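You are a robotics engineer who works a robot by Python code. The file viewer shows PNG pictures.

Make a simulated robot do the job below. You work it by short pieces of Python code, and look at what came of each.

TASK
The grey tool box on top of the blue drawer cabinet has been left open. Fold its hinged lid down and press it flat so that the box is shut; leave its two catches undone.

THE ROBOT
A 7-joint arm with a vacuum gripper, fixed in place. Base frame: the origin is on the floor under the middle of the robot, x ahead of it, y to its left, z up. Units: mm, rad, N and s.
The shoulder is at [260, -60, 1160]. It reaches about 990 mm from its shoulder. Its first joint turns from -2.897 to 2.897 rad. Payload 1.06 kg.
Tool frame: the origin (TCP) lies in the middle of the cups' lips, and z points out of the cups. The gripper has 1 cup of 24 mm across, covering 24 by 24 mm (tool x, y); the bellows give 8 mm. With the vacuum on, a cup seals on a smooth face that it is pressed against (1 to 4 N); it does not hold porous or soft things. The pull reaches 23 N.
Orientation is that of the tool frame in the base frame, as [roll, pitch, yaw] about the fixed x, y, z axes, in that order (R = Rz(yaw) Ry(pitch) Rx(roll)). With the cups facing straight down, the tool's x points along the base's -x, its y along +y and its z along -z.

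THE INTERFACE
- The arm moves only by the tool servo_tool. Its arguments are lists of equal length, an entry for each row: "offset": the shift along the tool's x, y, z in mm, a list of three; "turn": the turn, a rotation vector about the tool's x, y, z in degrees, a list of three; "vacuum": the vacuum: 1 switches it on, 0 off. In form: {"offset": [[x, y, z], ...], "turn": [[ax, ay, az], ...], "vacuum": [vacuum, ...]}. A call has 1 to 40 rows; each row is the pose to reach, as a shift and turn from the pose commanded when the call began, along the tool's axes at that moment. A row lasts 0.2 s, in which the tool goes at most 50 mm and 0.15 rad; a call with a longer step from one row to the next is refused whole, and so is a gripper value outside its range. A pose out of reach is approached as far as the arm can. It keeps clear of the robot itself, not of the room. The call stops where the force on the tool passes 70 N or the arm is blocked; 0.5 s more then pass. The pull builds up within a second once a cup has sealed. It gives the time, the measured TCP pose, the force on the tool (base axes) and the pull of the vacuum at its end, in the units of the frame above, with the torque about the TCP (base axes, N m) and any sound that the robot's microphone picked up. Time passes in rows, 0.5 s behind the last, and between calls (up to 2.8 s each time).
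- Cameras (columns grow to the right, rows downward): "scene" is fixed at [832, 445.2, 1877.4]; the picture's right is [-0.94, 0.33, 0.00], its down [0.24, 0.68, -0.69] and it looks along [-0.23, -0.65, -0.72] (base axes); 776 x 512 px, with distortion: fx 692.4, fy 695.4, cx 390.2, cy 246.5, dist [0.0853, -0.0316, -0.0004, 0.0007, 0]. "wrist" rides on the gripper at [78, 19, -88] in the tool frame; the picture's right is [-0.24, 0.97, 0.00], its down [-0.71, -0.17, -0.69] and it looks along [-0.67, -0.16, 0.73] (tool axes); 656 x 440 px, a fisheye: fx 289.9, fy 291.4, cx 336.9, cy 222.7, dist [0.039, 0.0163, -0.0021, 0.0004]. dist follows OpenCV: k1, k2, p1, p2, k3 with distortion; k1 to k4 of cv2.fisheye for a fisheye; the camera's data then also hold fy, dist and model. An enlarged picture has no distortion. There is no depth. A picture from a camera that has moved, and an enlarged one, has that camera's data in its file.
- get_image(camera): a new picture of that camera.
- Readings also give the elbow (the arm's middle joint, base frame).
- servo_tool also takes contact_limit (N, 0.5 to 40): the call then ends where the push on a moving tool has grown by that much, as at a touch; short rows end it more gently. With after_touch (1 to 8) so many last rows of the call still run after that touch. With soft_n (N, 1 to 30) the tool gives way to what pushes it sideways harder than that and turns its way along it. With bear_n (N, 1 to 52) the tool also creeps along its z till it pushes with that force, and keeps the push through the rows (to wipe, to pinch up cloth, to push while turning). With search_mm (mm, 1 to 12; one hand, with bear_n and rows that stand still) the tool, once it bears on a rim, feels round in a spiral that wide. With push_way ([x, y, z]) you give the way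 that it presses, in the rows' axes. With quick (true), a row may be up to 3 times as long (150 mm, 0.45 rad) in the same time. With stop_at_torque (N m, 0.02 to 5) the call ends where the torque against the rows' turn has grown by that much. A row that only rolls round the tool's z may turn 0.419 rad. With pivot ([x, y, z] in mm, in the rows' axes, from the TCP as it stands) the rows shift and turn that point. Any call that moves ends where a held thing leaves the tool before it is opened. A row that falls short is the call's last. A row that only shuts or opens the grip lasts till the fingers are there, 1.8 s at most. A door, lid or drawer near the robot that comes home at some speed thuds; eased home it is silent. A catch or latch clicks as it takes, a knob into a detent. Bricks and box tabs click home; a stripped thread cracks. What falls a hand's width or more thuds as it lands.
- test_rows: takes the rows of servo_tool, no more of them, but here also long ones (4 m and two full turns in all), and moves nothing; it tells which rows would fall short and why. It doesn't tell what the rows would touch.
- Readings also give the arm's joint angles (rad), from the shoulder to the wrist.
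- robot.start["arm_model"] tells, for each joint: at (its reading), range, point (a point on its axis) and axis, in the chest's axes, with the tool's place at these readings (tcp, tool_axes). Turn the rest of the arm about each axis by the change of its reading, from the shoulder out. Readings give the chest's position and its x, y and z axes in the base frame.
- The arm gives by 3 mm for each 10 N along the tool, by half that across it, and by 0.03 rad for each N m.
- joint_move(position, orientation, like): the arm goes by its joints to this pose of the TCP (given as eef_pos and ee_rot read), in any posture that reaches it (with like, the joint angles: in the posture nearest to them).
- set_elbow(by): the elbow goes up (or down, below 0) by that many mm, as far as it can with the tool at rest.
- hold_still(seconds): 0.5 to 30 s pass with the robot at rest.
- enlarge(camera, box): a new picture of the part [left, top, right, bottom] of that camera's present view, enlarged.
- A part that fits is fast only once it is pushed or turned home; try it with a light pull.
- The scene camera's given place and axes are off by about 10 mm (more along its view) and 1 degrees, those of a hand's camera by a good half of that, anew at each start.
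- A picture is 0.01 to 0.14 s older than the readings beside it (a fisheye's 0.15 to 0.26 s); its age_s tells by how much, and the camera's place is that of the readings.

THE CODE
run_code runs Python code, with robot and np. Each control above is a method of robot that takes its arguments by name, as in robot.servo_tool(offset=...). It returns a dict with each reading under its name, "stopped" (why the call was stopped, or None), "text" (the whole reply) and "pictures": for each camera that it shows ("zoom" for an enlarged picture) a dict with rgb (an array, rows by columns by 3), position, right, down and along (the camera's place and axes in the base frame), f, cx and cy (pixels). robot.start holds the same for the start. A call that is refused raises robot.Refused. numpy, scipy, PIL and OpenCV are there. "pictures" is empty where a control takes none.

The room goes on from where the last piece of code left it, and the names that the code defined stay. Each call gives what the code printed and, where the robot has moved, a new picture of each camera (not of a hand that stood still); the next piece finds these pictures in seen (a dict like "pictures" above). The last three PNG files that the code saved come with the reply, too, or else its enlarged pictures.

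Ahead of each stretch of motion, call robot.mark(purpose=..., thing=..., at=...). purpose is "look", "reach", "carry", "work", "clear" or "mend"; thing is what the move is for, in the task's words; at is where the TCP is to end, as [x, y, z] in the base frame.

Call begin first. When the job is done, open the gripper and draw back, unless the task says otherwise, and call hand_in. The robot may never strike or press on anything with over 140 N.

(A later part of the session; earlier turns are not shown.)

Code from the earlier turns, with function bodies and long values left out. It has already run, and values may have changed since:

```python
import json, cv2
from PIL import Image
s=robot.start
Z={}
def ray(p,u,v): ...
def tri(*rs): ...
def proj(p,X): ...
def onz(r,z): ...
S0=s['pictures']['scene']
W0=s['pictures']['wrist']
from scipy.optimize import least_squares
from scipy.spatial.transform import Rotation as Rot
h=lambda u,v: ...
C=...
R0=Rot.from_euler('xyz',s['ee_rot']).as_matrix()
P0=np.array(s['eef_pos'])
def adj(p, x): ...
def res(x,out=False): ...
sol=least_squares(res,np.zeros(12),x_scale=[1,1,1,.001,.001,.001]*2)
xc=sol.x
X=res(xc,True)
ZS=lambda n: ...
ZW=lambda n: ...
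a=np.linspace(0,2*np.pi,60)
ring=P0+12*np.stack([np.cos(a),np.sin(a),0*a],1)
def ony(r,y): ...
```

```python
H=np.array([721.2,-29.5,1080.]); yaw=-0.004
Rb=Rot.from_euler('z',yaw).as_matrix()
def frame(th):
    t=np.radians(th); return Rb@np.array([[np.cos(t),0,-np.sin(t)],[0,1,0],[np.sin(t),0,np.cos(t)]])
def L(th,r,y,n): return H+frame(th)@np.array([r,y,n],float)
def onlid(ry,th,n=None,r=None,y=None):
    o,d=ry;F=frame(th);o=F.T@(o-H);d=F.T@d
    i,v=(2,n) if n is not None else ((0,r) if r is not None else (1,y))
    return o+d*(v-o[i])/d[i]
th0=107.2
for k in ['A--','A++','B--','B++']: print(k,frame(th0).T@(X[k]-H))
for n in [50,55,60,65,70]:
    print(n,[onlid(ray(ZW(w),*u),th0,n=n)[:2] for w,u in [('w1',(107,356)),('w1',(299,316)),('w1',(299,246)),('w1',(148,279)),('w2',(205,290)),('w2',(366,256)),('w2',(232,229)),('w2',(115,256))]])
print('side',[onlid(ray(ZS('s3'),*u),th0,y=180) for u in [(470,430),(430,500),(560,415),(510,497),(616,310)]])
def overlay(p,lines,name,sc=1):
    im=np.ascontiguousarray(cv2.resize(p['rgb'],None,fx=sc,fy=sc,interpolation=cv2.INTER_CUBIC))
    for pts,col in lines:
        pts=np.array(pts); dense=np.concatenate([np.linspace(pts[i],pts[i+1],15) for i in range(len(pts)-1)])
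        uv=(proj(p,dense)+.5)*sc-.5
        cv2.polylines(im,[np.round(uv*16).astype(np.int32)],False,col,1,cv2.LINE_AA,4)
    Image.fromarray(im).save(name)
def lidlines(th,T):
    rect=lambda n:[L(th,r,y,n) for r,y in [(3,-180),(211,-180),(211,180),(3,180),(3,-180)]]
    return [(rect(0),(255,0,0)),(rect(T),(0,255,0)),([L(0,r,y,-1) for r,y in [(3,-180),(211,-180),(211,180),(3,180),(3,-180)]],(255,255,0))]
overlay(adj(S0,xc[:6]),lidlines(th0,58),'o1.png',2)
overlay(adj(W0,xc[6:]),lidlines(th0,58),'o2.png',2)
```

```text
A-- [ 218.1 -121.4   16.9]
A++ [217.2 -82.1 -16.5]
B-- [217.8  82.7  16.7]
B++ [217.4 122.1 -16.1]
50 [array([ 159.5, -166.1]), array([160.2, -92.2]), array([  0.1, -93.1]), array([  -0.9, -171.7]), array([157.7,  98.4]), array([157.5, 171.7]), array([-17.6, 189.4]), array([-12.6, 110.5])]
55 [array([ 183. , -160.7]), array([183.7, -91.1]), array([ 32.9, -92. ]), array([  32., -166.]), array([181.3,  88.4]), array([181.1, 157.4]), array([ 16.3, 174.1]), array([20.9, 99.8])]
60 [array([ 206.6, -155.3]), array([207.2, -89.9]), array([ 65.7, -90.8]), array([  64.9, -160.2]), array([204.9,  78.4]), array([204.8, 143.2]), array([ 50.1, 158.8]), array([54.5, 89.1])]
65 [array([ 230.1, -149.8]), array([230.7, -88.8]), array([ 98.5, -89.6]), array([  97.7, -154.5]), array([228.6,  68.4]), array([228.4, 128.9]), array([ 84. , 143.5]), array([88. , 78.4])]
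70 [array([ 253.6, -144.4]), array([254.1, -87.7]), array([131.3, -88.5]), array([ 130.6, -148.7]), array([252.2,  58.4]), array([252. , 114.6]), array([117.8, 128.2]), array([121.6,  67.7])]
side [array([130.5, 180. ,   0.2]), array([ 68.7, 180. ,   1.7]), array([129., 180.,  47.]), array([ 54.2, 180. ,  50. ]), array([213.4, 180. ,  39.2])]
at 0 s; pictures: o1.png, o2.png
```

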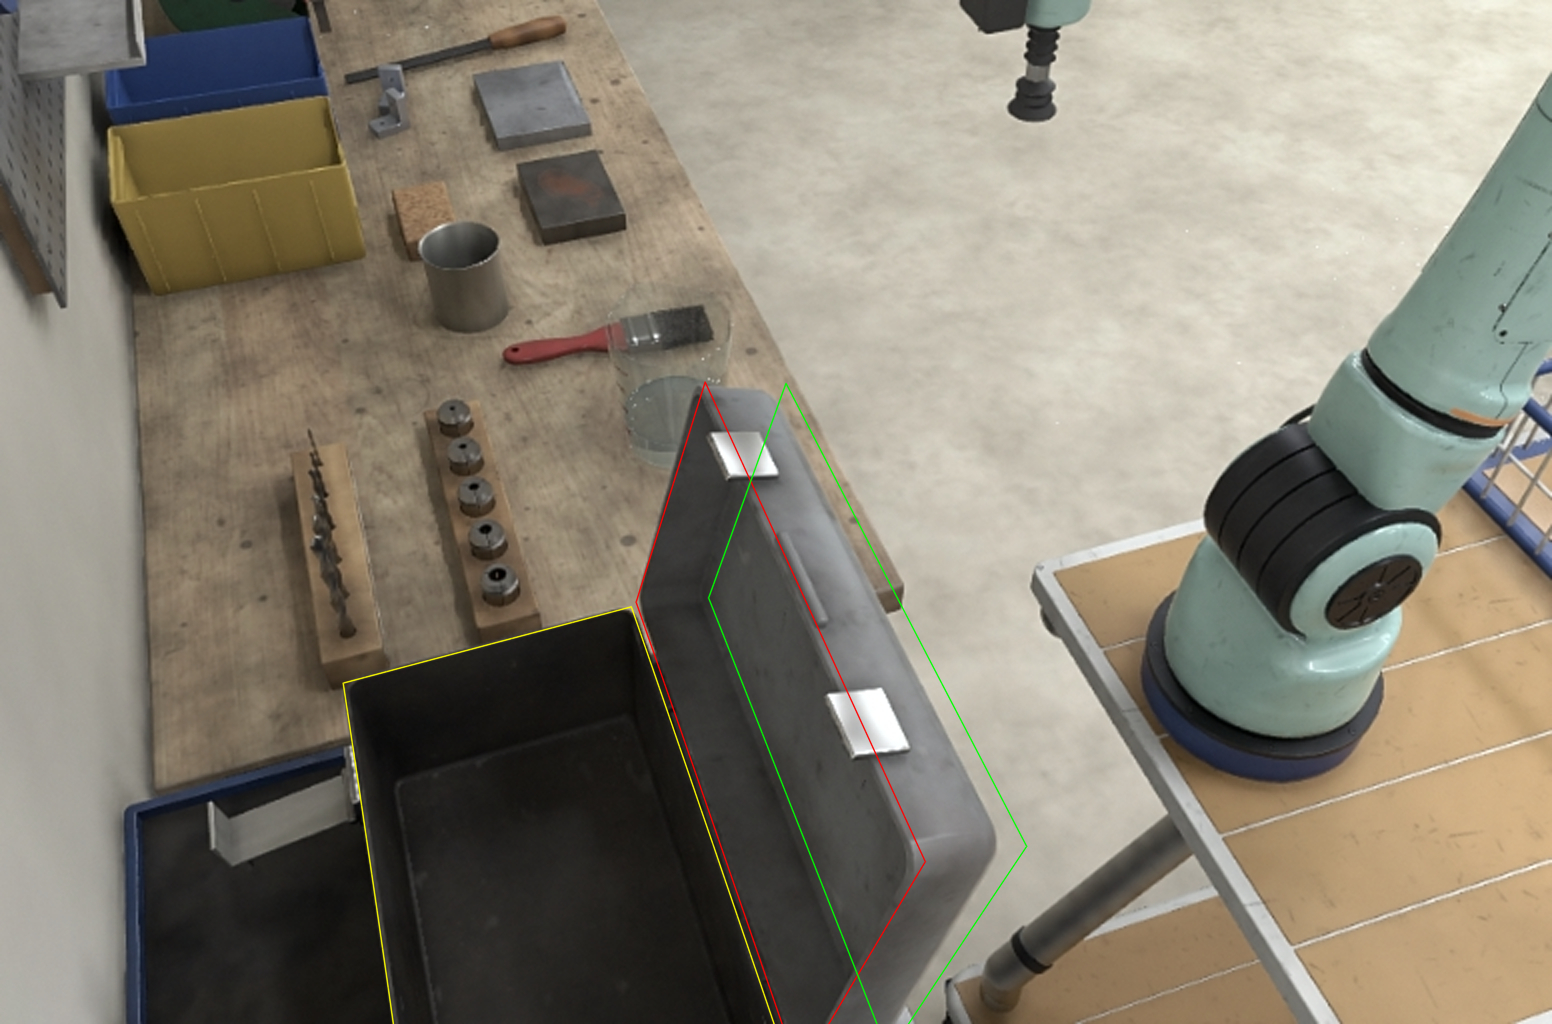

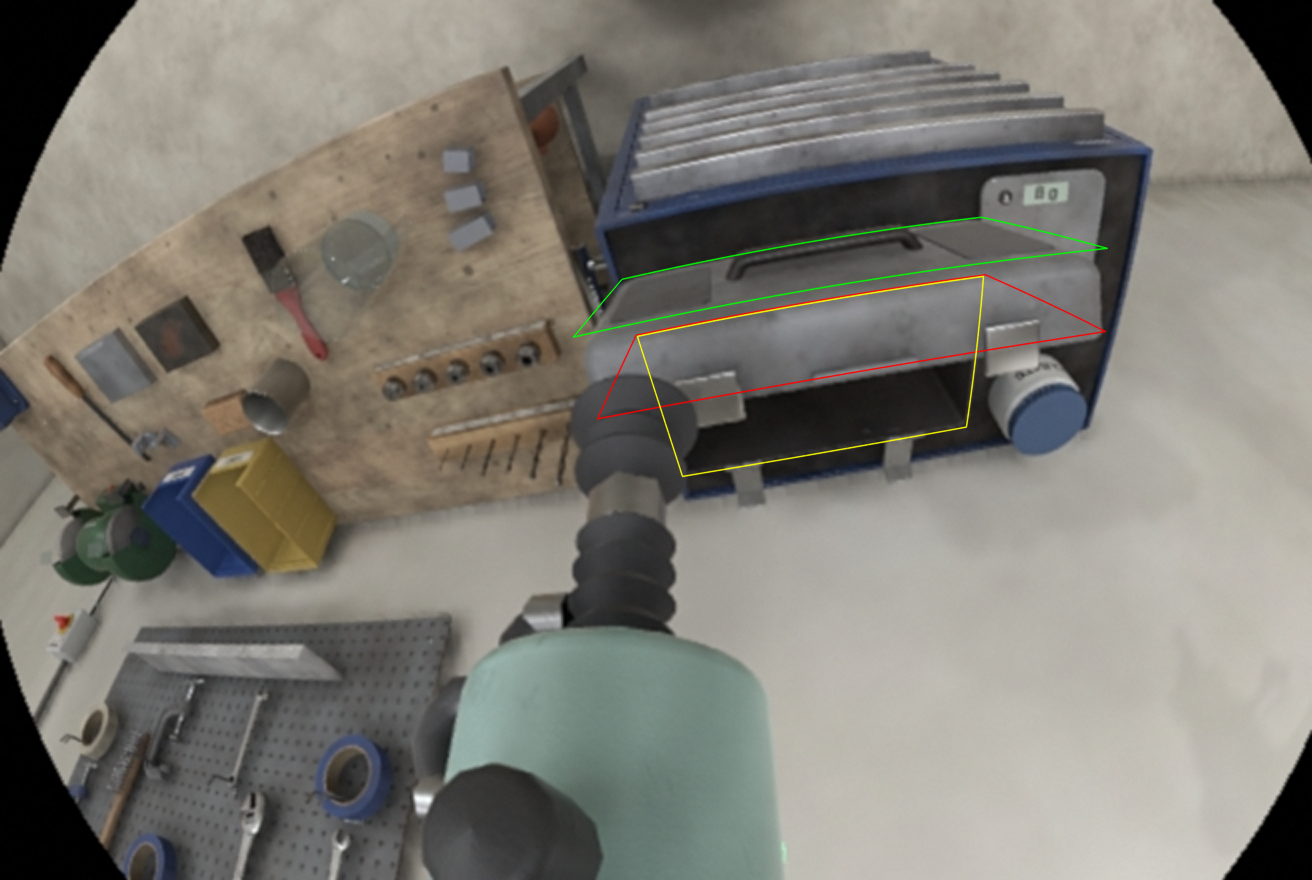

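```python
am=s['arm_model']; q0=np.array(am['at']); rng=np.array(am['range'])
cp=np.array(s['chest position']); ca=np.array(s['chest axes']).T
def fk(q,allp=False):
    R=np.eye(3);t=np.zeros(3);pts=[]
    for i in range(7):
        p=np.array(am['point'][i]);a=np.array(am['axis'][i]);a=a/np.linalg.norm(a)
        pts.append(cp+ca@(R@p+t))
        Ri=Rot.from_rotvec(a*(q[i]-q0[i])).as_matrix()
        t=R@(p-Ri@p)+t;R=R@Ri
    P=cp+ca@(R@np.array(am['tcp'])+t);Rt=ca@R@np.array(am['tool_axes']).T
    return (P,Rt,np.array(pts)) if allp else (P,Rt)
print(fk(q0,True))
Rdown=np.diag([-1.,1,-1])
def Rtool(th,roll=0): return frame(th)@Rdown@Rot.from_euler('z',roll,degrees=True).as_matrix()
def rows(poses,Pc,Rc,vac):
    return dict(offset=[(Rc.T@(P-Pc)).tolist() for P,R in poses],turn=[Rot.from_matrix(Rc.T@R).as_rotvec(degrees=True).tolist() for P,R in poses],vacuum=[vac]*len(poses) if np.isscalar(vac) else list(vac))
for y in [125,0,-125]:
  for tt in [107,95,85,75]:
    Rg=Rtool(tt);Pg=L(th0,168,y,55)
    poses=[(Pg-Rg[:,2]*25,Rg),(Pg,Rg)]+[(L(t,168,y,55),Rtool(min(t,tt))) for t in [95,85,75,60,40,20,0]]
    r=robot.test_rows(**rows(poses,P0,R0,0))
    print(y,tt,Pg,r['text'])
```

```text
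(array([ 495.1, -125.1, 1492.8]), array([[-1., -0., -0.],
       [ 0.,  1.,  0.],
       [ 0.,  0., -1.]]), array([[ 259.4,  -59.5, 1010. ],
       [ 259.4,  -59.5, 1160. ],
       [ 215.4,  -59.7, 1275.9],
       [ 149.5,  -59.9, 1560.6],
       [ 253.2,  -59. , 1628.2],
       [ 495. , -125.2, 1690.8],
       [ 495.1, -125.1, 1620.8]]))
125 107 [ 619.5   95.9 1224.2] would fall short: row 1, 2, 3 (row 1: joint 4 at its end (1 is at the shoulder); short by 108.0 mm and 0.559 rad; another posture of the arm reaches the last pose)
125 95 [ 619.5   95.9 1224.2] would fall short: row 1, 2, 3 (row 1: joint 4 at its end (1 is at the shoulder); short by 74.0 mm and 0.349 rad; another posture of the arm reaches the last pose)
125 85 [ 619.5   95.9 1224.2] would fall short: row 1, 2 (row 1: joint 2, 4 at its end (1 is at the shoulder); short by 41.0 mm and 0.175 rad; another posture of the arm reaches the last pose)
125 75 [ 619.5   95.9 1224.2] would fall short: row 1 (row 1: the arm would meet the robot's body; short by 18.0 mm and 0.07 rad; another posture of the arm reaches the last pose)
0 107 [ 619.   -29.1 1224.2] would fall short: row 1, 2, 3, 4 (row 1: joint 4 at its end (1 is at the shoulder); short by 101.0 mm and 0.611 rad; another posture of the arm reaches the last pose)
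0 95 [ 619.   -29.1 1224.2] would fall short: row 1, 2, 3, 4, 7 (row 1: joint 4 at its end (1 is at the shoulder); short by 81.0 mm and 0.454 rad; another posture of the arm reaches the last pose)
0 85 [ 619.   -29.1 1224.2] would fall short: row 1, 2, 3, 4, 7 (row 1: joint 4 at its end (1 is at the shoulder); short by 65.0 mm and 0.314 rad; another posture of the arm reaches the last pose)
0 75 [ 619.   -29.1 1224.2] would fall short: row 1, 2, 3, 7 (row 1: joint 4 at its end (1 is at the shoulder); short by 40.0 mm and 0.175 rad; another posture of the arm reaches the last pose)
-125 107 [ 618.5 -154.1 1224.2] would fall short: row 1, 2, 3, 4 (row 1: joint 4 at its end (1 is at the shoulder); short by 87.0 mm and 0.559 rad; another posture of the arm reaches the last pose)
-125 95 [ 618.5 -154.1 1224.2] would fall short: row 1, 2, 3, 4 (row 1: joint 4 at its end (1 is at the shoulder); short by 68.0 mm and 0.401 rad; another posture of the arm reaches the last pose)
-125 85 [ 618.5 -154.1 1224.2] would fall short: row 1, 2, 3 (row 1: joint 4 at its end (1 is at the shoulder); short by 52.0 mm and 0.279 rad; another posture of the arm reaches the last pose)
-125 75 [ 618.5 -154.1 1224.2] would fall short: row 1, 2 (row 1: joint 4 at its end (1 is at the shoulder); short by 28.0 mm and 0.122 rad; another posture of the arm reaches the last pose)
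at 0 s; pictures: scene, wrist
```

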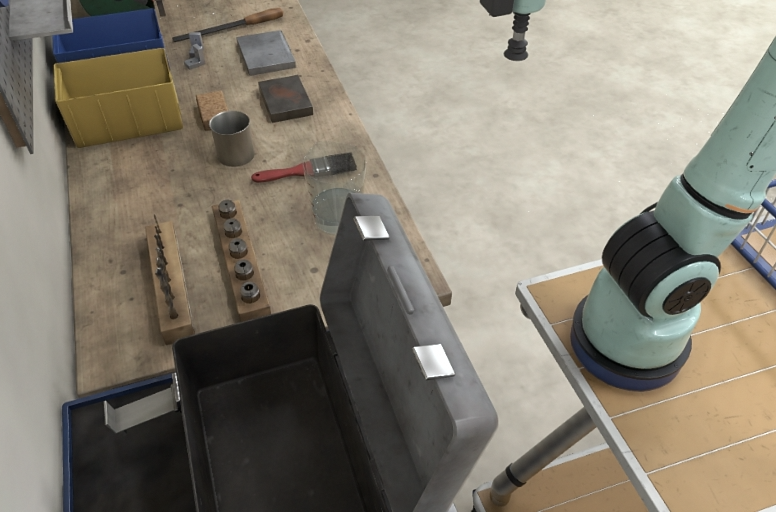

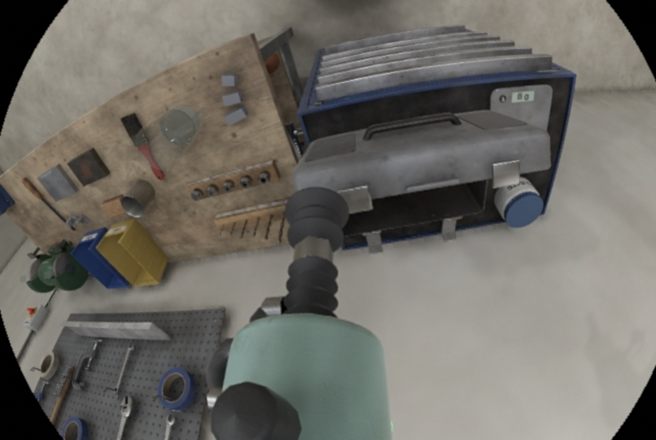

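```python
np.set_printoptions(precision=2,suppress=True,linewidth=170)
def ik(P,R,qi,w=0.01):
    def f(q):
        p,r=fk(q);return np.r_[(p-P)/100,Rot.from_matrix(r@R.T).as_rotvec()*2,w*(q-qi)]
    so=least_squares(f,np.clip(qi,rng[:,0]+1e-3,rng[:,1]-1e-3),bounds=(rng[:,0],rng[:,1]))
    return so.x,np.linalg.norm(so.fun[:6])*100
for y in [140,125,0,-125,-140]:
    q=q0.copy()
    for t in [0,20,30,40,50,60,70,80,85,90,95,100,107]:
        q,e=ik(L(t,168,y,55),Rtool(t),q)
        if t in (0,40,70,80,85,90,95,100,107): print(y,t,q,round(e,1),fk(q,True)[2][3].round())
```

```text
140 0 [-0.33  0.7   0.06  1.3  -0.05  1.14  0.4 ] 0.0 [ 540.   39. 1450.]
140 40 [-1.    0.27 -0.59  2.05 -0.59  0.28  1.01] 0.0 [ 354.   48. 1550.]
140 70 [-0.79  0.01 -0.42  2.49 -2.54  0.65  2.78] 0.0 [ 300.  -42. 1573.]
140 80 [-2.01  0.13 -1.67  2.57 -2.68  0.78  3.  ] 11.0 [ 273.    3. 1570.]
140 85 [-1.96  0.16 -1.59  2.57 -2.65  0.82  3.  ] 30.9 [ 270.   18. 1568.]
140 90 [-1.86  0.2  -1.45  2.57 -2.58  0.9   3.  ] 50.4 [ 272.   37. 1564.]
140 95 [-1.62  0.25 -1.12  2.57 -2.43  1.07  3.  ] 68.4 [ 289.   61. 1556.]
140 100 [ 0.44  0.93  1.23  2.57 -2.86  2.01  2.28] 69.1 [ 582. -171. 1396.]
140 107 [ 0.26  0.72  0.9   2.57 -2.86  2.01  2.58] 87.1 [ 547. -104. 1456.]
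125 0 [-0.31  0.69  0.06  1.32 -0.04  1.13  0.38] 0.0 [ 539.   32. 1453.]
125 40 [-0.98  0.25 -0.59  2.07 -0.59  0.27  0.97] 0.0 [ 354.   41. 1552.]
125 70 [-0.72 -0.   -0.4   2.5  -2.61  0.63  2.81] 0.0 [ 296.  -48. 1574.]
125 80 [-2.12  0.11 -1.82  2.57 -2.74  0.76  3.  ] 15.3 [ 273.   -8. 1572.]
125 85 [-2.05  0.14 -1.73  2.57 -2.71  0.8   3.  ] 35.7 [ 271.    4. 1570.]
125 90 [-1.93  0.17 -1.58  2.57 -2.66  0.86  3.  ] 55.9 [ 272.   20. 1567.]
125 95 [-1.7   0.22 -1.27  2.57 -2.53  1.    3.  ] 75.2 [ 284.   47. 1561.]
125 100 [ 0.48  0.94  1.24  2.57 -2.86  2.01  2.27] 75.8 [ 579. -182. 1395.]
125 107 [ 0.28  0.71  0.88  2.57 -2.86  2.01  2.6 ] 93.5 [ 544. -109. 1459.]
0 0 [-0.13  0.65  0.04  1.4  -0.03  1.1   0.18] 0.0 [ 538.  -22. 1466.]
0 40 [-0.55  0.16 -0.37  2.11 -0.38  0.21  0.56] 0.0 [ 356.  -17. 1562.]
0 70 [-1.79  0.38 -1.65  2.51 -0.01 -0.54  0.42] 0.0 [ 265.   97. 1545.]
0 80 [-2.69  0.09 -2.34  2.57  0.48 -0.78 -0.22] 0.4 [ 263.  -29. 1574.]
0 85 [-2.86  0.07 -2.46  2.57  0.6  -0.87 -0.31] 17.1 [ 267.  -36. 1575.]
0 90 [-2.86  0.04 -2.39  2.57  0.7  -0.98 -0.35] 34.3 [ 277.  -36. 1574.]
0 95 [-1.91 -0.62 -1.15  2.57  0.81 -1.37 -0.99] 48.3 [ 369. -263. 1505.]
0 100 [-2.86 -0.13 -2.22  2.57  0.84 -1.4  -0.41] 65.9 [ 344.  -51. 1567.]
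0 107 [-2.86 -0.41 -2.09  2.57  0.82 -1.89 -0.44] 82.7 [ 446.  -77. 1531.]
-125 0 [ 0.06  0.66  0.03  1.37 -0.02  1.11 -0.02] 0.0 [ 545.  -77. 1461.]
-125 40 [ 0.08  0.17  0.02  1.99  0.13  0.29 -0.17] 0.0 [ 370.  -67. 1560.]
-125 70 [ 0.47 -0.03  0.01  2.31  2.18  0.53 -2.42] 0.0 [ 282.  -70. 1575.]
-125 80 [ 0.53 -0.04 -0.03  2.48  2.36  0.83 -2.66] 0.0 [ 280.  -73. 1575.]
-125 85 [ 0.55 -0.01 -0.06  2.55  2.41  1.   -2.75] 0.0 [ 287.  -79. 1574.]
-125 90 [-0.99  0.4  -1.81  2.57  2.33  1.37 -2.39] 10.3 [ 375.   47. 1545.]
-125 95 [-0.5   0.16 -1.27  2.57  2.29  1.37 -2.65] 26.5 [ 345.  -56. 1567.]
-125 100 [ 1.36  0.28  0.64  2.57  2.24  1.38 -3.  ] 38.3 [ 313. -198. 1548.]
-125 107 [ 0.77  0.38 -0.06  2.57  2.2   1.79 -3.  ] 48.5 [ 395. -193. 1529.]
-140 0 [ 0.09  0.67  0.03  1.36 -0.02  1.11 -0.05] 0.0 [ 546.  -83. 1459.]
-140 40 [ 0.14  0.18  0.04  1.97  0.18  0.3  -0.24] 0.0 [ 372.  -73. 1559.]
-140 70 [ 0.54 -0.02  0.05  2.29  2.13  0.54 -2.38] 0.0 [ 286.  -73. 1574.]
-140 80 [ 0.59 -0.02 -0.01  2.45  2.31  0.84 -2.63] 0.0 [ 284.  -76. 1574.]
-140 85 [ 0.62 -0.   -0.03  2.53  2.36  1.01 -2.72] 0.0 [ 291.  -83. 1573.]
-140 90 [-0.89  0.32 -1.71  2.57  2.33  1.36 -2.48] 4.6 [ 367.   12. 1555.]
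-140 95 [-0.17  0.14 -0.97  2.57  2.29  1.38 -2.7 ] 19.8 [ 342.  -78. 1567.]
-140 100 [ 1.38  0.29  0.63  2.57  2.23  1.39 -3.  ] 30.9 [ 310. -202. 1547.]
-140 107 [ 0.82  0.38 -0.03  2.57  2.19  1.78 -3.  ] 40.7 [ 388. -200. 1529.]
at 0 s; pictures: none, as the robot has not moved
```

```python
for y in [140,125,0]:
    q=np.array([-0.5,0,0,2.4,0.6,-0.9,-0.3])
    for t in [95,90,85,80,70,60,50,45,40,35,30,20,10,0]:
        q,e=ik(L(t,168,y,55),Rtool(t),q if t<85 else np.array([-0.6,0,0,2.4,0.6,-0.9,-0.3]))
        print(y,t,q,round(e,1),fk(q,True)[2][3].round())
```

```text
140 95 [-0.78  0.17  0.11  2.52  0.9  -1.38 -0.37] 0.0 [ 333.   19. 1561.]
140 90 [-0.74  0.11  0.1   2.47  0.92 -1.22 -0.45] 0.0 [ 319.    1. 1567.]
140 85 [-0.71  0.07  0.08  2.41  0.96 -1.06 -0.53] 0.0 [ 309.  -12. 1570.]
140 80 [-0.68  0.05  0.06  2.35  1.01 -0.9  -0.62] 0.0 [ 304.  -21. 1571.]
140 70 [-0.62  0.04 -0.    2.2   1.21 -0.63 -0.89] 0.0 [ 306.  -26. 1571.]
140 60 [-0.52  0.08 -0.05  2.05  1.62 -0.4  -1.37] 0.0 [ 323.  -25. 1569.]
140 50 [-0.24  0.15  0.09  1.94  2.23 -0.34 -2.05] 0.0 [ 355.  -32. 1563.]
140 45 [-0.12  0.19  0.18  1.89  2.45 -0.37 -2.29] 0.0 [ 375.  -38. 1558.]
140 40 [-0.04  0.24  0.24  1.84  2.59 -0.44 -2.45] 0.0 [ 396.  -44. 1552.]
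140 35 [ 0.    0.3   0.28  1.77  2.68 -0.52 -2.55] 0.0 [ 419.  -49. 1543.]
140 30 [ 0.03  0.36  0.31  1.7   2.74 -0.61 -2.63] 0.0 [ 442.  -52. 1533.]
140 20 [ 0.04  0.49  0.33  1.55  2.82 -0.8  -2.73] 0.0 [ 487.  -56. 1507.]
140 10 [ 0.04  0.62  0.34  1.4   2.86 -0.99 -2.78] 0.0 [ 531.  -58. 1474.]
140 0 [ 0.05  0.77  0.38  1.23  2.86 -1.2  -2.8 ] 0.0 [ 573.  -61. 1432.]
125 95 [-0.76  0.15  0.1   2.55  0.87 -1.38 -0.34] 0.0 [ 330.   13. 1563.]
125 90 [-0.72  0.09  0.09  2.5   0.89 -1.21 -0.42] 0.0 [ 315.   -6. 1568.]
125 85 [-0.69  0.05  0.07  2.44  0.92 -1.05 -0.51] 0.0 [ 305.  -18. 1571.]
125 80 [-0.66  0.03  0.04  2.38  0.97 -0.89 -0.6 ] 0.0 [ 299.  -26. 1572.]
125 70 [-0.6   0.03 -0.02  2.22  1.17 -0.61 -0.87] 0.0 [ 301.  -32. 1572.]
125 60 [-0.51  0.06 -0.07  2.06  1.6  -0.38 -1.37] 0.0 [ 319.  -30. 1570.]
125 50 [-0.2   0.13  0.09  1.96  2.26 -0.3  -2.1 ] 0.0 [ 351.  -37. 1565.]
125 45 [-0.08  0.18  0.18  1.91  2.48 -0.35 -2.35] 0.0 [ 371.  -43. 1560.]
125 40 [-0.    0.23  0.25  1.86  2.62 -0.42 -2.5 ] 0.0 [ 392.  -49. 1553.]
125 35 [ 0.04  0.29  0.29  1.79  2.7  -0.5  -2.6 ] 0.0 [ 415.  -54. 1545.]
125 30 [ 0.06  0.35  0.31  1.72  2.76 -0.6  -2.67] 0.0 [ 438.  -58. 1535.]
125 20 [ 0.07  0.48  0.33  1.57  2.83 -0.79 -2.76] 0.0 [ 483.  -62. 1510.]
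125 10 [ 0.07  0.61  0.35  1.41  2.86 -0.99 -2.8 ] 0.0 [ 528.  -66. 1477.]
125 0 [ 0.08  0.76  0.38  1.25  2.86 -1.19 -2.82] 0.0 [ 570.  -69. 1435.]
0 95 [-1.91 -0.62 -1.15  2.57  0.81 -1.37 -0.99] 48.3 [ 369. -263. 1505.]
0 90 [-1.89 -0.86 -1.08  2.57  0.8  -1.37 -1.22] 27.2 [ 388. -333. 1444.]
0 85 [-1.9  -0.95 -1.07  2.57  0.79 -1.36 -1.31] 5.5 [ 396. -357. 1416.]
0 80 [-1.88 -0.95 -1.07  2.5   0.86 -1.29 -1.37] 0.0 [ 393. -359. 1415.]
0 70 [-1.9  -0.96 -1.12  2.33  1.06 -1.17 -1.57] 0.0 [ 400. -358. 1413.]
0 60 [-1.96 -0.97 -1.18  2.16  1.25 -1.13 -1.78] 0.0 [ 421. -354. 1404.]
0 50 [-2.05 -1.01 -1.26  2.    1.42 -1.16 -1.97] 0.0 [ 451. -347. 1390.]
0 45 [-2.1  -1.03 -1.3   1.92  1.49 -1.19 -2.06] 0.0 [ 467. -342. 1382.]
0 40 [-2.15 -1.05 -1.34  1.83  1.56 -1.23 -2.13] 0.0 [ 484. -336. 1374.]
0 35 [-2.19 -1.07 -1.37  1.75  1.62 -1.27 -2.2 ] 0.0 [ 500. -328. 1365.]
0 30 [-2.24 -1.09 -1.41  1.67  1.67 -1.32 -2.27] 0.0 [ 517. -320. 1356.]
0 20 [-2.34 -1.14 -1.47  1.51  1.75 -1.43 -2.38] 0.0 [ 548. -302. 1335.]
0 10 [-2.43 -1.2  -1.54  1.35  1.82 -1.54 -2.47] 0.0 [ 577. -280. 1312.]
0 0 [-2.52 -1.25 -1.6   1.19  1.88 -1.66 -2.55] 0.0 [ 602. -256. 1288.]
at 0 s; pictures: none, as the robot has not moved
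```

```python
def cup(th,tt,rc,y,n0=55.,roll=0):
    d=np.radians(th-tt)
    return L(th,rc+12.5*(1-np.cos(d)),y,n0+12.5*abs(np.sin(d))),Rtool(tt,roll)
for rc in [60,80,100,120,140,165]:
  for th,tt in [(107.2,107.2),(107.2,100),(107.2,95),(107.2,90),(107.2,85),(102,102),(98,98)]:
    P,R=cup(th,tt,rc,138)
    q,e=ik(P,R,np.array([-0.75,0.2,0,2.4,0.8,-1.3,-0.3]))
    print(rc,th,tt,P.round(),q,round(e,1),fk(q,True)[2][5].round())
```

```text
60 107.2 107.2 [ 651.  109. 1121.] [-0.83  0.78  0.03  2.48  0.89 -1.97  0.09] 0.0 [ 462.  109. 1062.]
60 107.2 100 [ 650.  109. 1121.] [-0.83  0.7   0.05  2.52  0.88 -1.82  0.04] 0.0 [ 455.  110. 1086.]
60 107.2 95 [ 649.  109. 1121.] [-0.83  0.63  0.07  2.54  0.89 -1.71 -0.01] 0.0 [ 452.  110. 1103.]
60 107.2 90 [ 648.  109. 1120.] [-0.82  0.56  0.08  2.55  0.89 -1.59 -0.05] 0.0 [ 450.  110. 1120.]
60 107.2 85 [ 647.  109. 1121.] [-0.81  0.49  0.09  2.55  0.9  -1.46 -0.1 ] 0.0 [ 449.  110. 1138.]
60 102 102 [ 655.  109. 1127.] [-0.82  0.7   0.04  2.51  0.87 -1.84  0.03] 0.0 [ 462.  110. 1086.]
60 98 98 [ 659.  109. 1132.] [-0.81  0.63  0.05  2.52  0.86 -1.74 -0.02] 0.0 [ 463.  109. 1104.]
80 107.2 107.2 [ 646.  109. 1140.] [-0.85  0.71  0.03  2.51  0.89 -1.94  0.06] 0.0 [ 456.  110. 1082.]
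80 107.2 100 [ 644.  109. 1140.] [-0.84  0.62  0.06  2.54  0.89 -1.79 -0.  ] 0.0 [ 449.  110. 1105.]
80 107.2 95 [ 643.  109. 1140.] [-0.84  0.56  0.07  2.56  0.9  -1.67 -0.05] 0.0 [ 446.  110. 1122.]
80 107.2 90 [ 642.  109. 1140.] [-0.84  0.49  0.07  2.57  0.91 -1.54 -0.09] 0.0 [ 444.  110. 1140.]
80 107.2 85 [ 641.  109. 1140.] [-0.86  0.42  0.05  2.57  0.93 -1.4  -0.14] 0.2 [ 444.  110. 1157.]
80 102 102 [ 651.  109. 1147.] [-0.83  0.62  0.04  2.53  0.87 -1.81 -0.01] 0.0 [ 458.  110. 1106.]
80 98 98 [ 656.  109. 1152.] [-0.82  0.55  0.05  2.53  0.86 -1.69 -0.06] 0.0 [ 460.  110. 1124.]
100 107.2 107.2 [ 640.  109. 1159.] [-0.86  0.64  0.03  2.54  0.9  -1.91  0.02] 0.0 [ 451.  110. 1101.]
100 107.2 100 [ 638.  109. 1159.] [-0.86  0.55  0.06  2.56  0.9  -1.75 -0.04] 0.0 [ 443.  110. 1124.]
100 107.2 95 [ 637.  109. 1159.] [-1.33  0.57 -0.46  2.57  0.95 -1.43  0.1 ] 1.0 [ 440.  111. 1141.]
100 107.2 90 [ 636.  109. 1159.] [-1.22  0.46 -0.33  2.57  0.95 -1.37 -0.03] 2.6 [ 439.  113. 1159.]
100 107.2 85 [ 635.  109. 1159.] [-0.9   0.34  0.02  2.57  0.96 -1.35 -0.2 ] 2.0 [ 438.  112. 1176.]
100 102 102 [ 647.  109. 1166.] [-0.84  0.55  0.05  2.55  0.88 -1.77 -0.05] 0.0 [ 454.  110. 1125.]
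100 98 98 [ 653.  109. 1171.] [-0.83  0.47  0.05  2.54  0.87 -1.65 -0.11] 0.0 [ 457.  110. 1144.]
120 107.2 107.2 [ 634.  109. 1178.] [-0.87  0.57  0.04  2.56  0.9  -1.88 -0.03] 0.0 [ 445.  110. 1120.]
120 107.2 100 [ 632.  109. 1178.] [-1.53  0.67 -0.68  2.57  0.98 -1.4   0.2 ] 1.7 [ 438.  112. 1143.]
120 107.2 95 [ 631.  109. 1178.] [-1.46  0.52 -0.58  2.57  0.97 -1.36  0.06] 4.2 [ 436.  115. 1160.]
120 107.2 90 [ 630.  109. 1178.] [-1.21  0.36 -0.29  2.57  0.98 -1.35 -0.13] 4.6 [ 434.  115. 1178.]
120 107.2 85 [ 629.  109. 1178.] [-0.81  0.26  0.13  2.57  1.   -1.33 -0.29] 2.6 [ 433.  113. 1196.]
120 102 102 [ 643.  109. 1186.] [-0.85  0.47  0.05  2.56  0.88 -1.73 -0.11] 0.0 [ 449.  110. 1145.]
120 98 98 [ 651.  109. 1191.] [-0.84  0.4   0.05  2.55  0.87 -1.6  -0.16] 0.0 [ 455.  110. 1164.]
140 107.2 107.2 [ 628.  109. 1197.] [-1.4   0.61 -0.53  2.57  0.98 -1.61  0.15] 0.4 [ 439.  110. 1139.]
140 107.2 100 [ 626.  109. 1197.] [-1.62  0.6  -0.77  2.57  0.99 -1.35  0.13] 5.0 [ 434.  116. 1162.]
140 107.2 95 [ 625.  109. 1197.] [-1.48  0.42 -0.59  2.57  0.99 -1.35 -0.05] 6.3 [ 431.  118. 1180.]
140 107.2 90 [ 624.  109. 1197.] [-1.14  0.26 -0.2   2.57  1.01 -1.35 -0.24] 5.2 [ 428.  116. 1198.]
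140 107.2 85 [ 623.  109. 1197.] [-0.75  0.18  0.21  2.57  1.03 -1.29 -0.36] 1.9 [ 427.  112. 1215.]
140 102 102 [ 639.  109. 1206.] [-1.05  0.41 -0.16  2.57  0.9  -1.62 -0.1 ] 0.2 [ 445.  110. 1164.]
140 98 98 [ 648.  109. 1211.] [-0.84  0.32  0.06  2.55  0.88 -1.55 -0.22] 0.0 [ 452.  110. 1183.]
165 107.2 107.2 [ 620.  109. 1221.] [-1.75  0.74 -0.94  2.57  1.01 -1.35  0.25] 4.3 [ 433.  115. 1162.]
165 107.2 100 [ 619.  109. 1221.] [-1.69  0.47 -0.81  2.57  1.01 -1.34 -0.01] 7.5 [ 427.  119. 1187.]
165 107.2 95 [ 618.  109. 1221.] [-1.5   0.28 -0.56  2.57  1.02 -1.35 -0.2 ] 7.0 [ 423.  118. 1205.]
165 107.2 90 [ 617.  109. 1221.] [-0.95  0.14  0.03  2.57  1.04 -1.34 -0.37] 4.2 [ 420.  115. 1223.]
165 107.2 85 [ 616.  109. 1221.] [-0.86  0.08  0.1   2.56  1.06 -1.22 -0.44] 0.0 [ 418.  110. 1238.]
165 102 102 [ 634.  109. 1230.] [-1.43  0.38 -0.57  2.57  0.93 -1.47 -0.08] 1.0 [ 440.  111. 1189.]
165 98 98 [ 644.  109. 1236.] [-0.84  0.22  0.06  2.55  0.89 -1.49 -0.3 ] 0.0 [ 448.  110. 1208.]
at 0 s; pictures: none, as the robot has not moved
```

```python
rc,yc=100,140
Ppre,Rpre=L(th0,rc+5,yc+35,55+30),Rtool(th0)
qpre,e=ik(Ppre,Rpre,np.array([-0.95,0.6,0,2.45,1.0,-1.8,0.]))
print(Ppre,qpre,e)
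def lidclear(P,th=th0):
    l=frame(th).T@(P-H); d=np.maximum(np.maximum(np.array([0,-180,-17])-l,l-np.array([219,180,56])),0); return np.linalg.norm(d)
for a in np.linspace(0,1,13):
    q=q0+(qpre-q0)*a; P,R,pts=fk(q,True)
    print(round(a,2),P.round(),R[:,2],pts[5].round(),'clear',round(min(lidclear(P-R[:,2]*k) for k in range(0,200,10))))
# plain rows: straight way with turning
from scipy.spatial.transform import Slerp
sl=Slerp([0,1],Rot.from_matrix([R0,Rpre]))
poses=[(P0+(Ppre-P0)*a,sl(a).as_matrix()) for a in np.linspace(0,1,16)[1:]]+[cup(th0,th0,rc,yc)]+[cup(t,t,rc,yc) for t in np.linspace(th0,0,22)[1:]]
print(robot.test_rows(**rows(poses,P0,R0,0))['text'])
# cabinet top
print('cab',tri(ray(ZS('s2'),168,274),ray(ZW('w3'),*h(762,640))))
```

```text
[ 609.65  145.95 1155.17] [-1.02  0.66  0.03  2.5   1.04 -1.89  0.  ] 0.0008745179258490762
0.0 [ 495. -125. 1493.] [-0.  0. -1.] [ 495. -125. 1691.] clear 245
0.08 [ 579.  -80. 1444.] [ 0.15  0.1  -0.98] [ 550. -100. 1639.] clear 170
0.17 [ 647.  -24. 1396.] [ 0.27  0.21 -0.94] [ 593.  -66. 1582.] clear 105
0.25 [ 699.   34. 1350.] [ 0.39  0.31 -0.87] [ 622.  -28. 1522.] clear 62
0.33 [ 735.   87. 1306.] [ 0.5   0.38 -0.78] [ 637.   11. 1461.] clear 59
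0.42 [ 758.  131. 1264.] [ 0.6   0.41 -0.69] [ 639.   50. 1400.] clear 44
0.5 [ 767.  162. 1224.] [ 0.7   0.39 -0.59] [ 628.   85. 1341.] clear 7
0.58 [ 766.  180. 1187.] [ 0.8   0.33 -0.5 ] [ 607.  115. 1286.] clear 0
0.67 [ 753.  184. 1157.] [ 0.89  0.24 -0.4 ] [ 577.  137. 1235.] clear 0
0.75 [ 730.  178. 1137.] [ 0.95  0.14 -0.27] [ 541.  151. 1190.] clear 14
0.83 [ 698.  166. 1130.] [ 0.99  0.04 -0.11] [ 502.  158. 1152.] clear 13
0.92 [ 658.  154. 1137.] [ 1.   -0.01  0.08] [ 461.  156. 1121.] clear 3
1.0 [ 610.  146. 1155.] [ 0.96 -0.    0.3 ] [ 421.  147. 1097.] clear 29
would fall short: row 11, 12, 13, 14, 15, 16, 17, 18, 19, 20 (row 11: joint 4 at its end (1 is at the shoulder); short by 26.0 mm and 0.105 rad; another posture of the arm reaches the last pose)
cab (array([1109.01, -242.39,  962.01]), [0.2, 0.2])
at 0 s; pictures: scene, wrist
```

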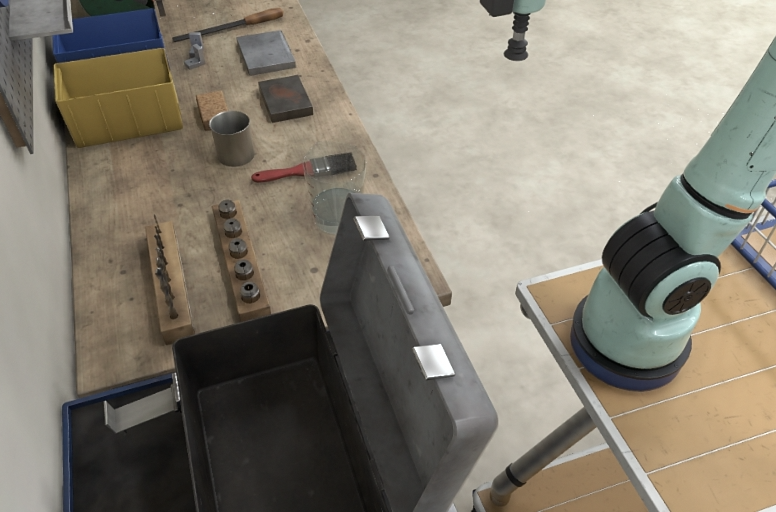

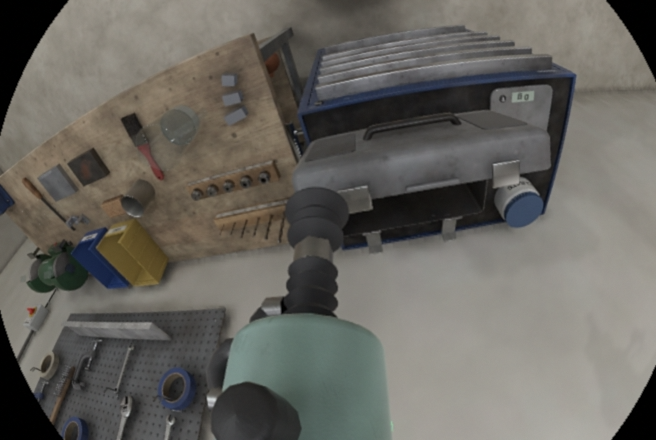

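```python
N=16
def pathcost(v,out=False):
    Q=np.vstack([q0,v.reshape(N-1,7),qpre])
    if out: return Q
    F=[fk(q,True) for q in Q]; Ps=np.array([f[0] for f in F])
    r=[np.diff(Q,axis=0).ravel()*1.0,np.diff(Q,2,axis=0).ravel()*3,np.diff(Ps,axis=0).ravel()/120,Q[:,2]*1.0]
    r.append(np.concatenate([Rot.from_matrix(F[i][1].T@F[i+1][1]).as_rotvec() for i in range(N)])*1.5)
    need=np.interp(np.arange(N+1),[0,N-6,N],[90,80,28])
    r.append(np.array([max(0,need[i]-min(lidclear(f[0]),lidclear(f[0]-f[1][:,2]*75-f[1][:,0]*55)-10))/20 for i,f in enumerate(F)]))
    r.append(np.maximum(0,Q[:,3]-2.5)*20)
    return np.concatenate(r)
v0=np.linspace(q0,qpre,N+1)[1:-1].ravel()
import time;t=time.time()
so=least_squares(pathcost,v0,max_nfev=12);print(time.time()-t,so.cost)
Q=pathcost(so.x,True)
for q in Q:
    P,R,pts=fk(q,True);print(q,P.round(),R[:,2],pts[5].round(),round(lidclear(P)))
```

```text
2.6068155765533447 2.079104658897447
[-0.   -0.36  0.    1.68  0.    1.82  0.01] [ 495. -125. 1493.] [-0.  0. -1.] [ 495. -125. 1691.] 245
[-0.06 -0.37  0.01  1.73  0.07  1.63 -0.01] [ 531.  -97. 1473.] [ 0.13  0.07 -0.99] [ 504. -112. 1669.] 213
[-0.11 -0.36  0.01  1.79  0.13  1.44 -0.03] [ 565.  -66. 1455.] [ 0.25  0.16 -0.95] [ 515.  -98. 1644.] 185
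[-0.16 -0.35  0.    1.84  0.19  1.24 -0.06] [ 598.  -34. 1438.] [ 0.36  0.24 -0.9 ] [ 527.  -83. 1616.] 159
[-0.21 -0.32  0.    1.9   0.25  1.03 -0.1 ] [ 629.   -2. 1421.] [ 0.45  0.32 -0.83] [ 539.  -65. 1586.] 134
[-0.27 -0.29 -0.    1.95  0.32  0.82 -0.14] [ 658.   31. 1405.] [ 0.53  0.39 -0.75] [ 552.  -45. 1554.] 112
[-0.34 -0.25 -0.    2.    0.38  0.6  -0.19] [ 683.   65. 1389.] [ 0.61  0.43 -0.66] [ 562.  -21. 1520.] 96
[-0.41 -0.2  -0.01  2.04  0.44  0.37 -0.24] [ 706.   98. 1374.] [ 0.68  0.46 -0.56] [ 571.    6. 1486.] 86
[-0.49 -0.15 -0.01  2.08  0.5   0.14 -0.29] [ 724.  131. 1359.] [ 0.75  0.47 -0.46] [ 575.   38. 1451.] 82
[-0.58 -0.08 -0.01  2.11  0.57 -0.11 -0.34] [ 735.  162. 1345.] [ 0.82  0.45 -0.36] [ 574.   72. 1416.] 81
[-0.67 -0.01 -0.01  2.15  0.63 -0.36 -0.37] [ 736.  191. 1324.] [ 0.87  0.42 -0.27] [ 564.  108. 1376.] 80
[-0.77  0.06  0.    2.19  0.69 -0.61 -0.38] [ 727.  217. 1302.] [ 0.91  0.37 -0.17] [ 546.  144. 1336.] 85
[-0.86  0.15  0.01  2.23  0.76 -0.88 -0.37] [ 712.  234. 1274.] [ 0.95  0.3  -0.08] [ 523.  174. 1291.] 89
[-0.93  0.26  0.02  2.28  0.82 -1.14 -0.32] [ 691.  234. 1241.] [0.98 0.22 0.  ] [ 498.  191. 1240.] 84
[-0.98  0.38  0.02  2.34  0.89 -1.4  -0.24] [ 667.  218. 1207.] [0.99 0.13 0.09] [ 472.  192. 1189.] 67
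[-1.01  0.51  0.03  2.42  0.96 -1.65 -0.13] [ 640.  187. 1177.] [0.98 0.05 0.19] [ 446.  178. 1139.] 36
[-1.02  0.66  0.03  2.5   1.04 -1.89  0.  ] [ 610.  146. 1155.] [ 0.96 -0.    0.3 ] [ 421.  147. 1097.] 29
at 0 s; pictures: none, as the robot has not moved
```

```python
SPH=[((0,0,0),13),((0,0,-30),13),((0,0,-70),32),((0,0,-100),45),((0,0,-130),55),((0,0,-165),55),((0,0,-198),60),((-45,0,-85),38),((78,19,-88),30)]
def bodyclear(P,R,th=th0): return np.array([lidclear(P+R@np.array(c),th)-r for c,r in SPH])
def pathcost(v,out=False):
    Q=np.vstack([q0,v.reshape(N-1,7),qpre])
    if out: return Q
    F=[fk(q,True) for q in Q]; Ps=np.array([f[0] for f in F])
    r=[np.diff(Q,axis=0).ravel()*1.0,np.diff(Q,2,axis=0).ravel()*3,np.diff(Ps,axis=0).ravel()/80,Q[:,2]*1.0]
    r.append(np.concatenate([Rot.from_matrix(F[i][1].T@F[i+1][1]).as_rotvec() for i in range(N)])*1.5)
    need=np.interp(np.arange(N+1),[0,N-4,N],[70,60,15])
    r.append(np.concatenate([np.maximum(0,need[i]-bodyclear(f[0],f[1]))/20 for i,f in enumerate(F)]))
    r.append(np.maximum(0,Q[:,3]-2.5)*20); r.append(np.maximum(0,Ps[:,0]-610)/100)
    return np.concatenate(r)
so=least_squares(pathcost,so.x,max_nfev=30);print(so.cost)
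Q=pathcost(so.x,True)
for q in Q:
    P,R,pts=fk(q,True);print(q,P.round(),R[:,2],pts[5].round(),round(bodyclear(P,R).min()))
appr=[fk(q) for q in Q[1:-1]]+[(Ppre,Rpre)]
poses=appr+[cup(th0,th0,rc,yc)]+[cup(t,t,rc,yc) for t in np.linspace(th0,0,22)[1:]]
print(robot.test_rows(**rows(poses,P0,R0,0))['text'])
```

```text
2.7729072231800167
[-0.   -0.36  0.    1.68  0.    1.82  0.01] [ 495. -125. 1493.] [-0.  0. -1.] [ 495. -125. 1691.] 232
[-0.05 -0.43  0.    1.78  0.1   1.65  0.01] [ 502.  -95. 1470.] [ 0.13  0.11 -0.99] [ 476. -116. 1665.] 208
[-0.11 -0.5  -0.    1.88  0.19  1.48 -0.  ] [ 509.  -63. 1448.] [ 0.25  0.22 -0.94] [ 459. -107. 1635.] 186
[-0.16 -0.55 -0.01  1.99  0.29  1.29 -0.02] [ 515.  -31. 1427.] [ 0.34  0.33 -0.88] [ 447.  -98. 1601.] 165
[-0.23 -0.59 -0.01  2.09  0.38  1.1  -0.05] [ 521.    0. 1407.] [ 0.42  0.44 -0.79] [ 437.  -87. 1564.] 144
[-0.31 -0.62 -0.01  2.2   0.48  0.89 -0.08] [ 527.   32. 1387.] [ 0.48  0.53 -0.7 ] [ 431.  -72. 1524.] 124
[-0.4  -0.63 -0.01  2.29  0.57  0.68 -0.13] [ 532.   64. 1367.] [ 0.54  0.6  -0.6 ] [ 425.  -54. 1485.] 105
[-0.51 -0.61 -0.    2.37  0.67  0.45 -0.17] [ 536.   95. 1348.] [ 0.58  0.64 -0.51] [ 420.  -31. 1448.] 88
[-0.63 -0.57  0.01  2.44  0.77  0.21 -0.22] [ 539.  126. 1330.] [ 0.63  0.65 -0.43] [ 414.   -3. 1415.] 74
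[-0.76 -0.51  0.03  2.48  0.87 -0.04 -0.25] [ 540.  155. 1312.] [ 0.68  0.63 -0.37] [ 405.   30. 1385.] 62
[-0.88 -0.41  0.06  2.5   0.96 -0.3  -0.28] [ 542.  183. 1295.] [ 0.74  0.59 -0.33] [ 395.   67. 1359.] 60
[-0.98 -0.27  0.07  2.5   1.03 -0.56 -0.28] [ 550.  201. 1273.] [ 0.82  0.5  -0.29] [ 389.  103. 1330.] 60
[-1.06 -0.12  0.07  2.5   1.08 -0.83 -0.26] [ 563.  206. 1248.] [ 0.9   0.37 -0.24] [ 385.  133. 1295.] 59
[-1.09  0.06  0.07  2.5   1.1  -1.11 -0.22] [ 577.  199. 1223.] [ 0.96  0.22 -0.15] [ 387.  155. 1253.] 49
[-1.1   0.25  0.06  2.5   1.1  -1.38 -0.16] [ 589.  187. 1200.] [ 0.99  0.1  -0.02] [ 392.  167. 1204.] 37
[-1.07  0.45  0.05  2.5   1.08 -1.64 -0.08] [ 599.  171. 1176.] [0.99 0.03 0.13] [ 403.  165. 1150.] 25
[-1.02  0.66  0.03  2.5   1.04 -1.89  0.  ] [ 610.  146. 1155.] [ 0.96 -0.    0.3 ] [ 421.  147. 1097.] 16
every row is in reach
at 0 s; pictures: scene, wrist
```

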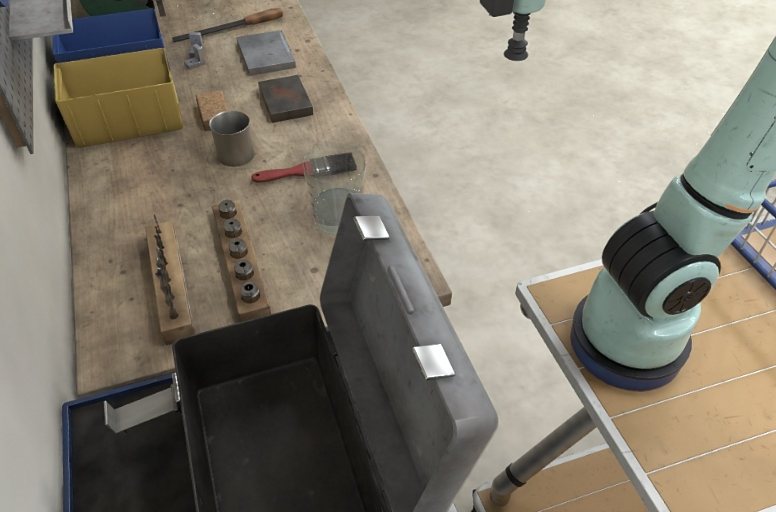

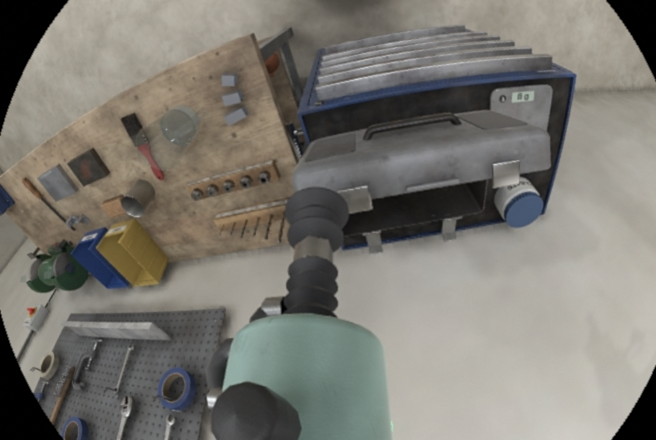

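```python
from scipy.interpolate import CubicSpline
cs=CubicSpline(np.linspace(0,1,N+1),Q)
aa=np.linspace(0,1,300);FF=[fk(cs(a)) for a in aa]
dl=[max(np.linalg.norm(FF[i+1][0]-FF[i][0])/50,Rot.from_matrix(FF[i][1].T@FF[i+1][1]).magnitude()/0.15) for i in range(299)]
cl=np.r_[0,np.cumsum(dl)];print(cl[-1])
w=np.r_[0.3,0.6,0.9,np.ones(18),0.8,0.55,0.3];u=np.cumsum(w)/w.sum()
dP=P0-fk(q0)[0]
appr=[]
for a in np.interp(u*cl[-1],cl,aa):
    P,R=fk(cs(a));appr.append((P+dP*(1-a),Rot.from_matrix(R).as_matrix()))
appr[-1]=(Ppre,Rpre)
def steps(poses,Pc,Rc):
    pp=[(Pc,Rc)]+poses
    return max(np.linalg.norm(b[0]-a[0]) for a,b in zip(pp,pp[1:])),max(Rot.from_matrix(a[1].T@b[1]).magnitude() for a,b in zip(pp,pp[1:]))
print(steps(appr,P0,R0))
poses=appr+[cup(th0,th0,rc,yc,n0=61),cup(th0,th0,rc,yc)]+[cup(t,t,rc,yc) for t in np.linspace(th0,0,15)[1:]]
print(robot.test_rows(**rows(poses,P0,R0,0))['text'])
def forearm_end(q):
    P,R,pts=fk(q,True); R6=R@Rot.from_euler('z',-q[6]).as_matrix(); return pts[5]+68*R6[:,1]
for q in Q[8:]: e=forearm_end(q);print(e.round(),round(lidclear(e)))
print('cab front',onz(ray(ZW('w2'),628,35),962),onz(ray(ZW('w1'),78,162),962),'scale',onz(ray(ZW('w2'),485,108),985),onz(ray(ZW('w2'),250,160),985))
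```

```text
16.51701037735278
(np.float64(38.51255879764962), 0.1154971757845486)
every row is in reach
[ 396.   45. 1460.] 279
[ 388.   76. 1433.] 268
[ 379.  113. 1407.] 261
[ 375.  151. 1376.] 251
[ 374.  187. 1336.] 241
[ 378.  214. 1287.] 234
[ 387.  231. 1228.] 236
[ 400.  232. 1162.] 242
[ 421.  215. 1096.] 236
cab front [646.44 444.8  962.  ] [ 644.05 -239.39  962.  ] scale [663.54 349.27 985.  ] [660.91 195.86 985.  ]
at 0 s; pictures: scene, wrist
```

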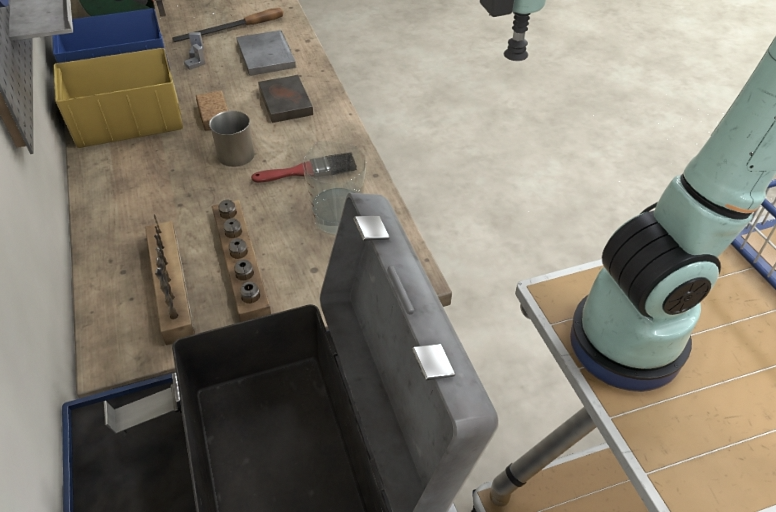

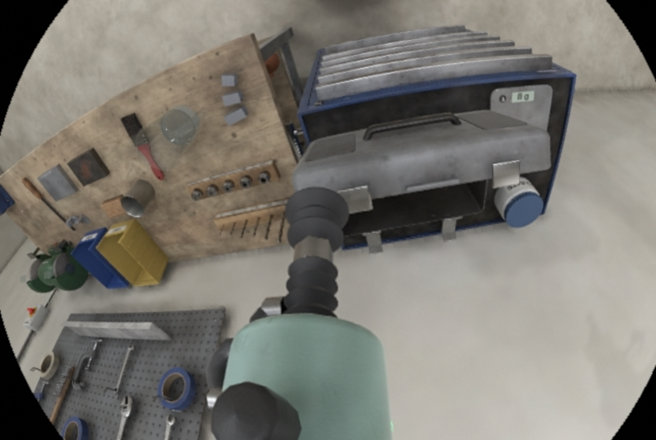

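```python
Pc,Rc=P0.copy(),R0.copy()
def go(poses,vac,**kw):
    global Pc,Rc,last
    last=robot.servo_tool(**rows(poses,Pc,Rc,vac),**kw)
    print(last['text'])
    if last['stopped']: Pc,Rc=np.array(last['eef_pos']),Rot.from_euler('xyz',last['ee_rot']).as_matrix()
    else: Pc,Rc=poses[-1]
    Pm,Rm=np.array(last['eef_pos']),Rot.from_euler('xyz',last['ee_rot']).as_matrix()
    print('err',Pm-poses[-1][0],Rot.from_matrix(Rm@poses[-1][1].T).as_rotvec(degrees=True))
    return last
robot.mark(purpose='reach',thing='lid of the grey tool box',at=Ppre.tolist())
r1=go(appr,0)
```

```text
clock: 6.4
eef_pos: [609.8, 145.9, 1157.2]
ee_rot: [-0.008, 1.268, -0.007]
contact_force: [0.7, 0.5, 0.9]
ft_torque: [0.0, 0.0, 0.0]
pull: 0.0
joint angles: [-1.257, 0.686, -0.237, 2.499, 1.091, -1.756, 0.098]
elbow: [360.9, 213.3, 1457.7]
joints allow a turn about the tool's z of: [2.967, -3.491]
chest position: [260.4, 0.5, 1159.2]
chest axes: [[1.0, 0.0, -0.0009], [0.0, 1.0, -0.0004], [0.0009, 0.0004, 1.0]]
err [ 0.15 -0.05  2.03] [-0.14 -0.15  0.27]
at 6 s; pictures: scene, wrist
```

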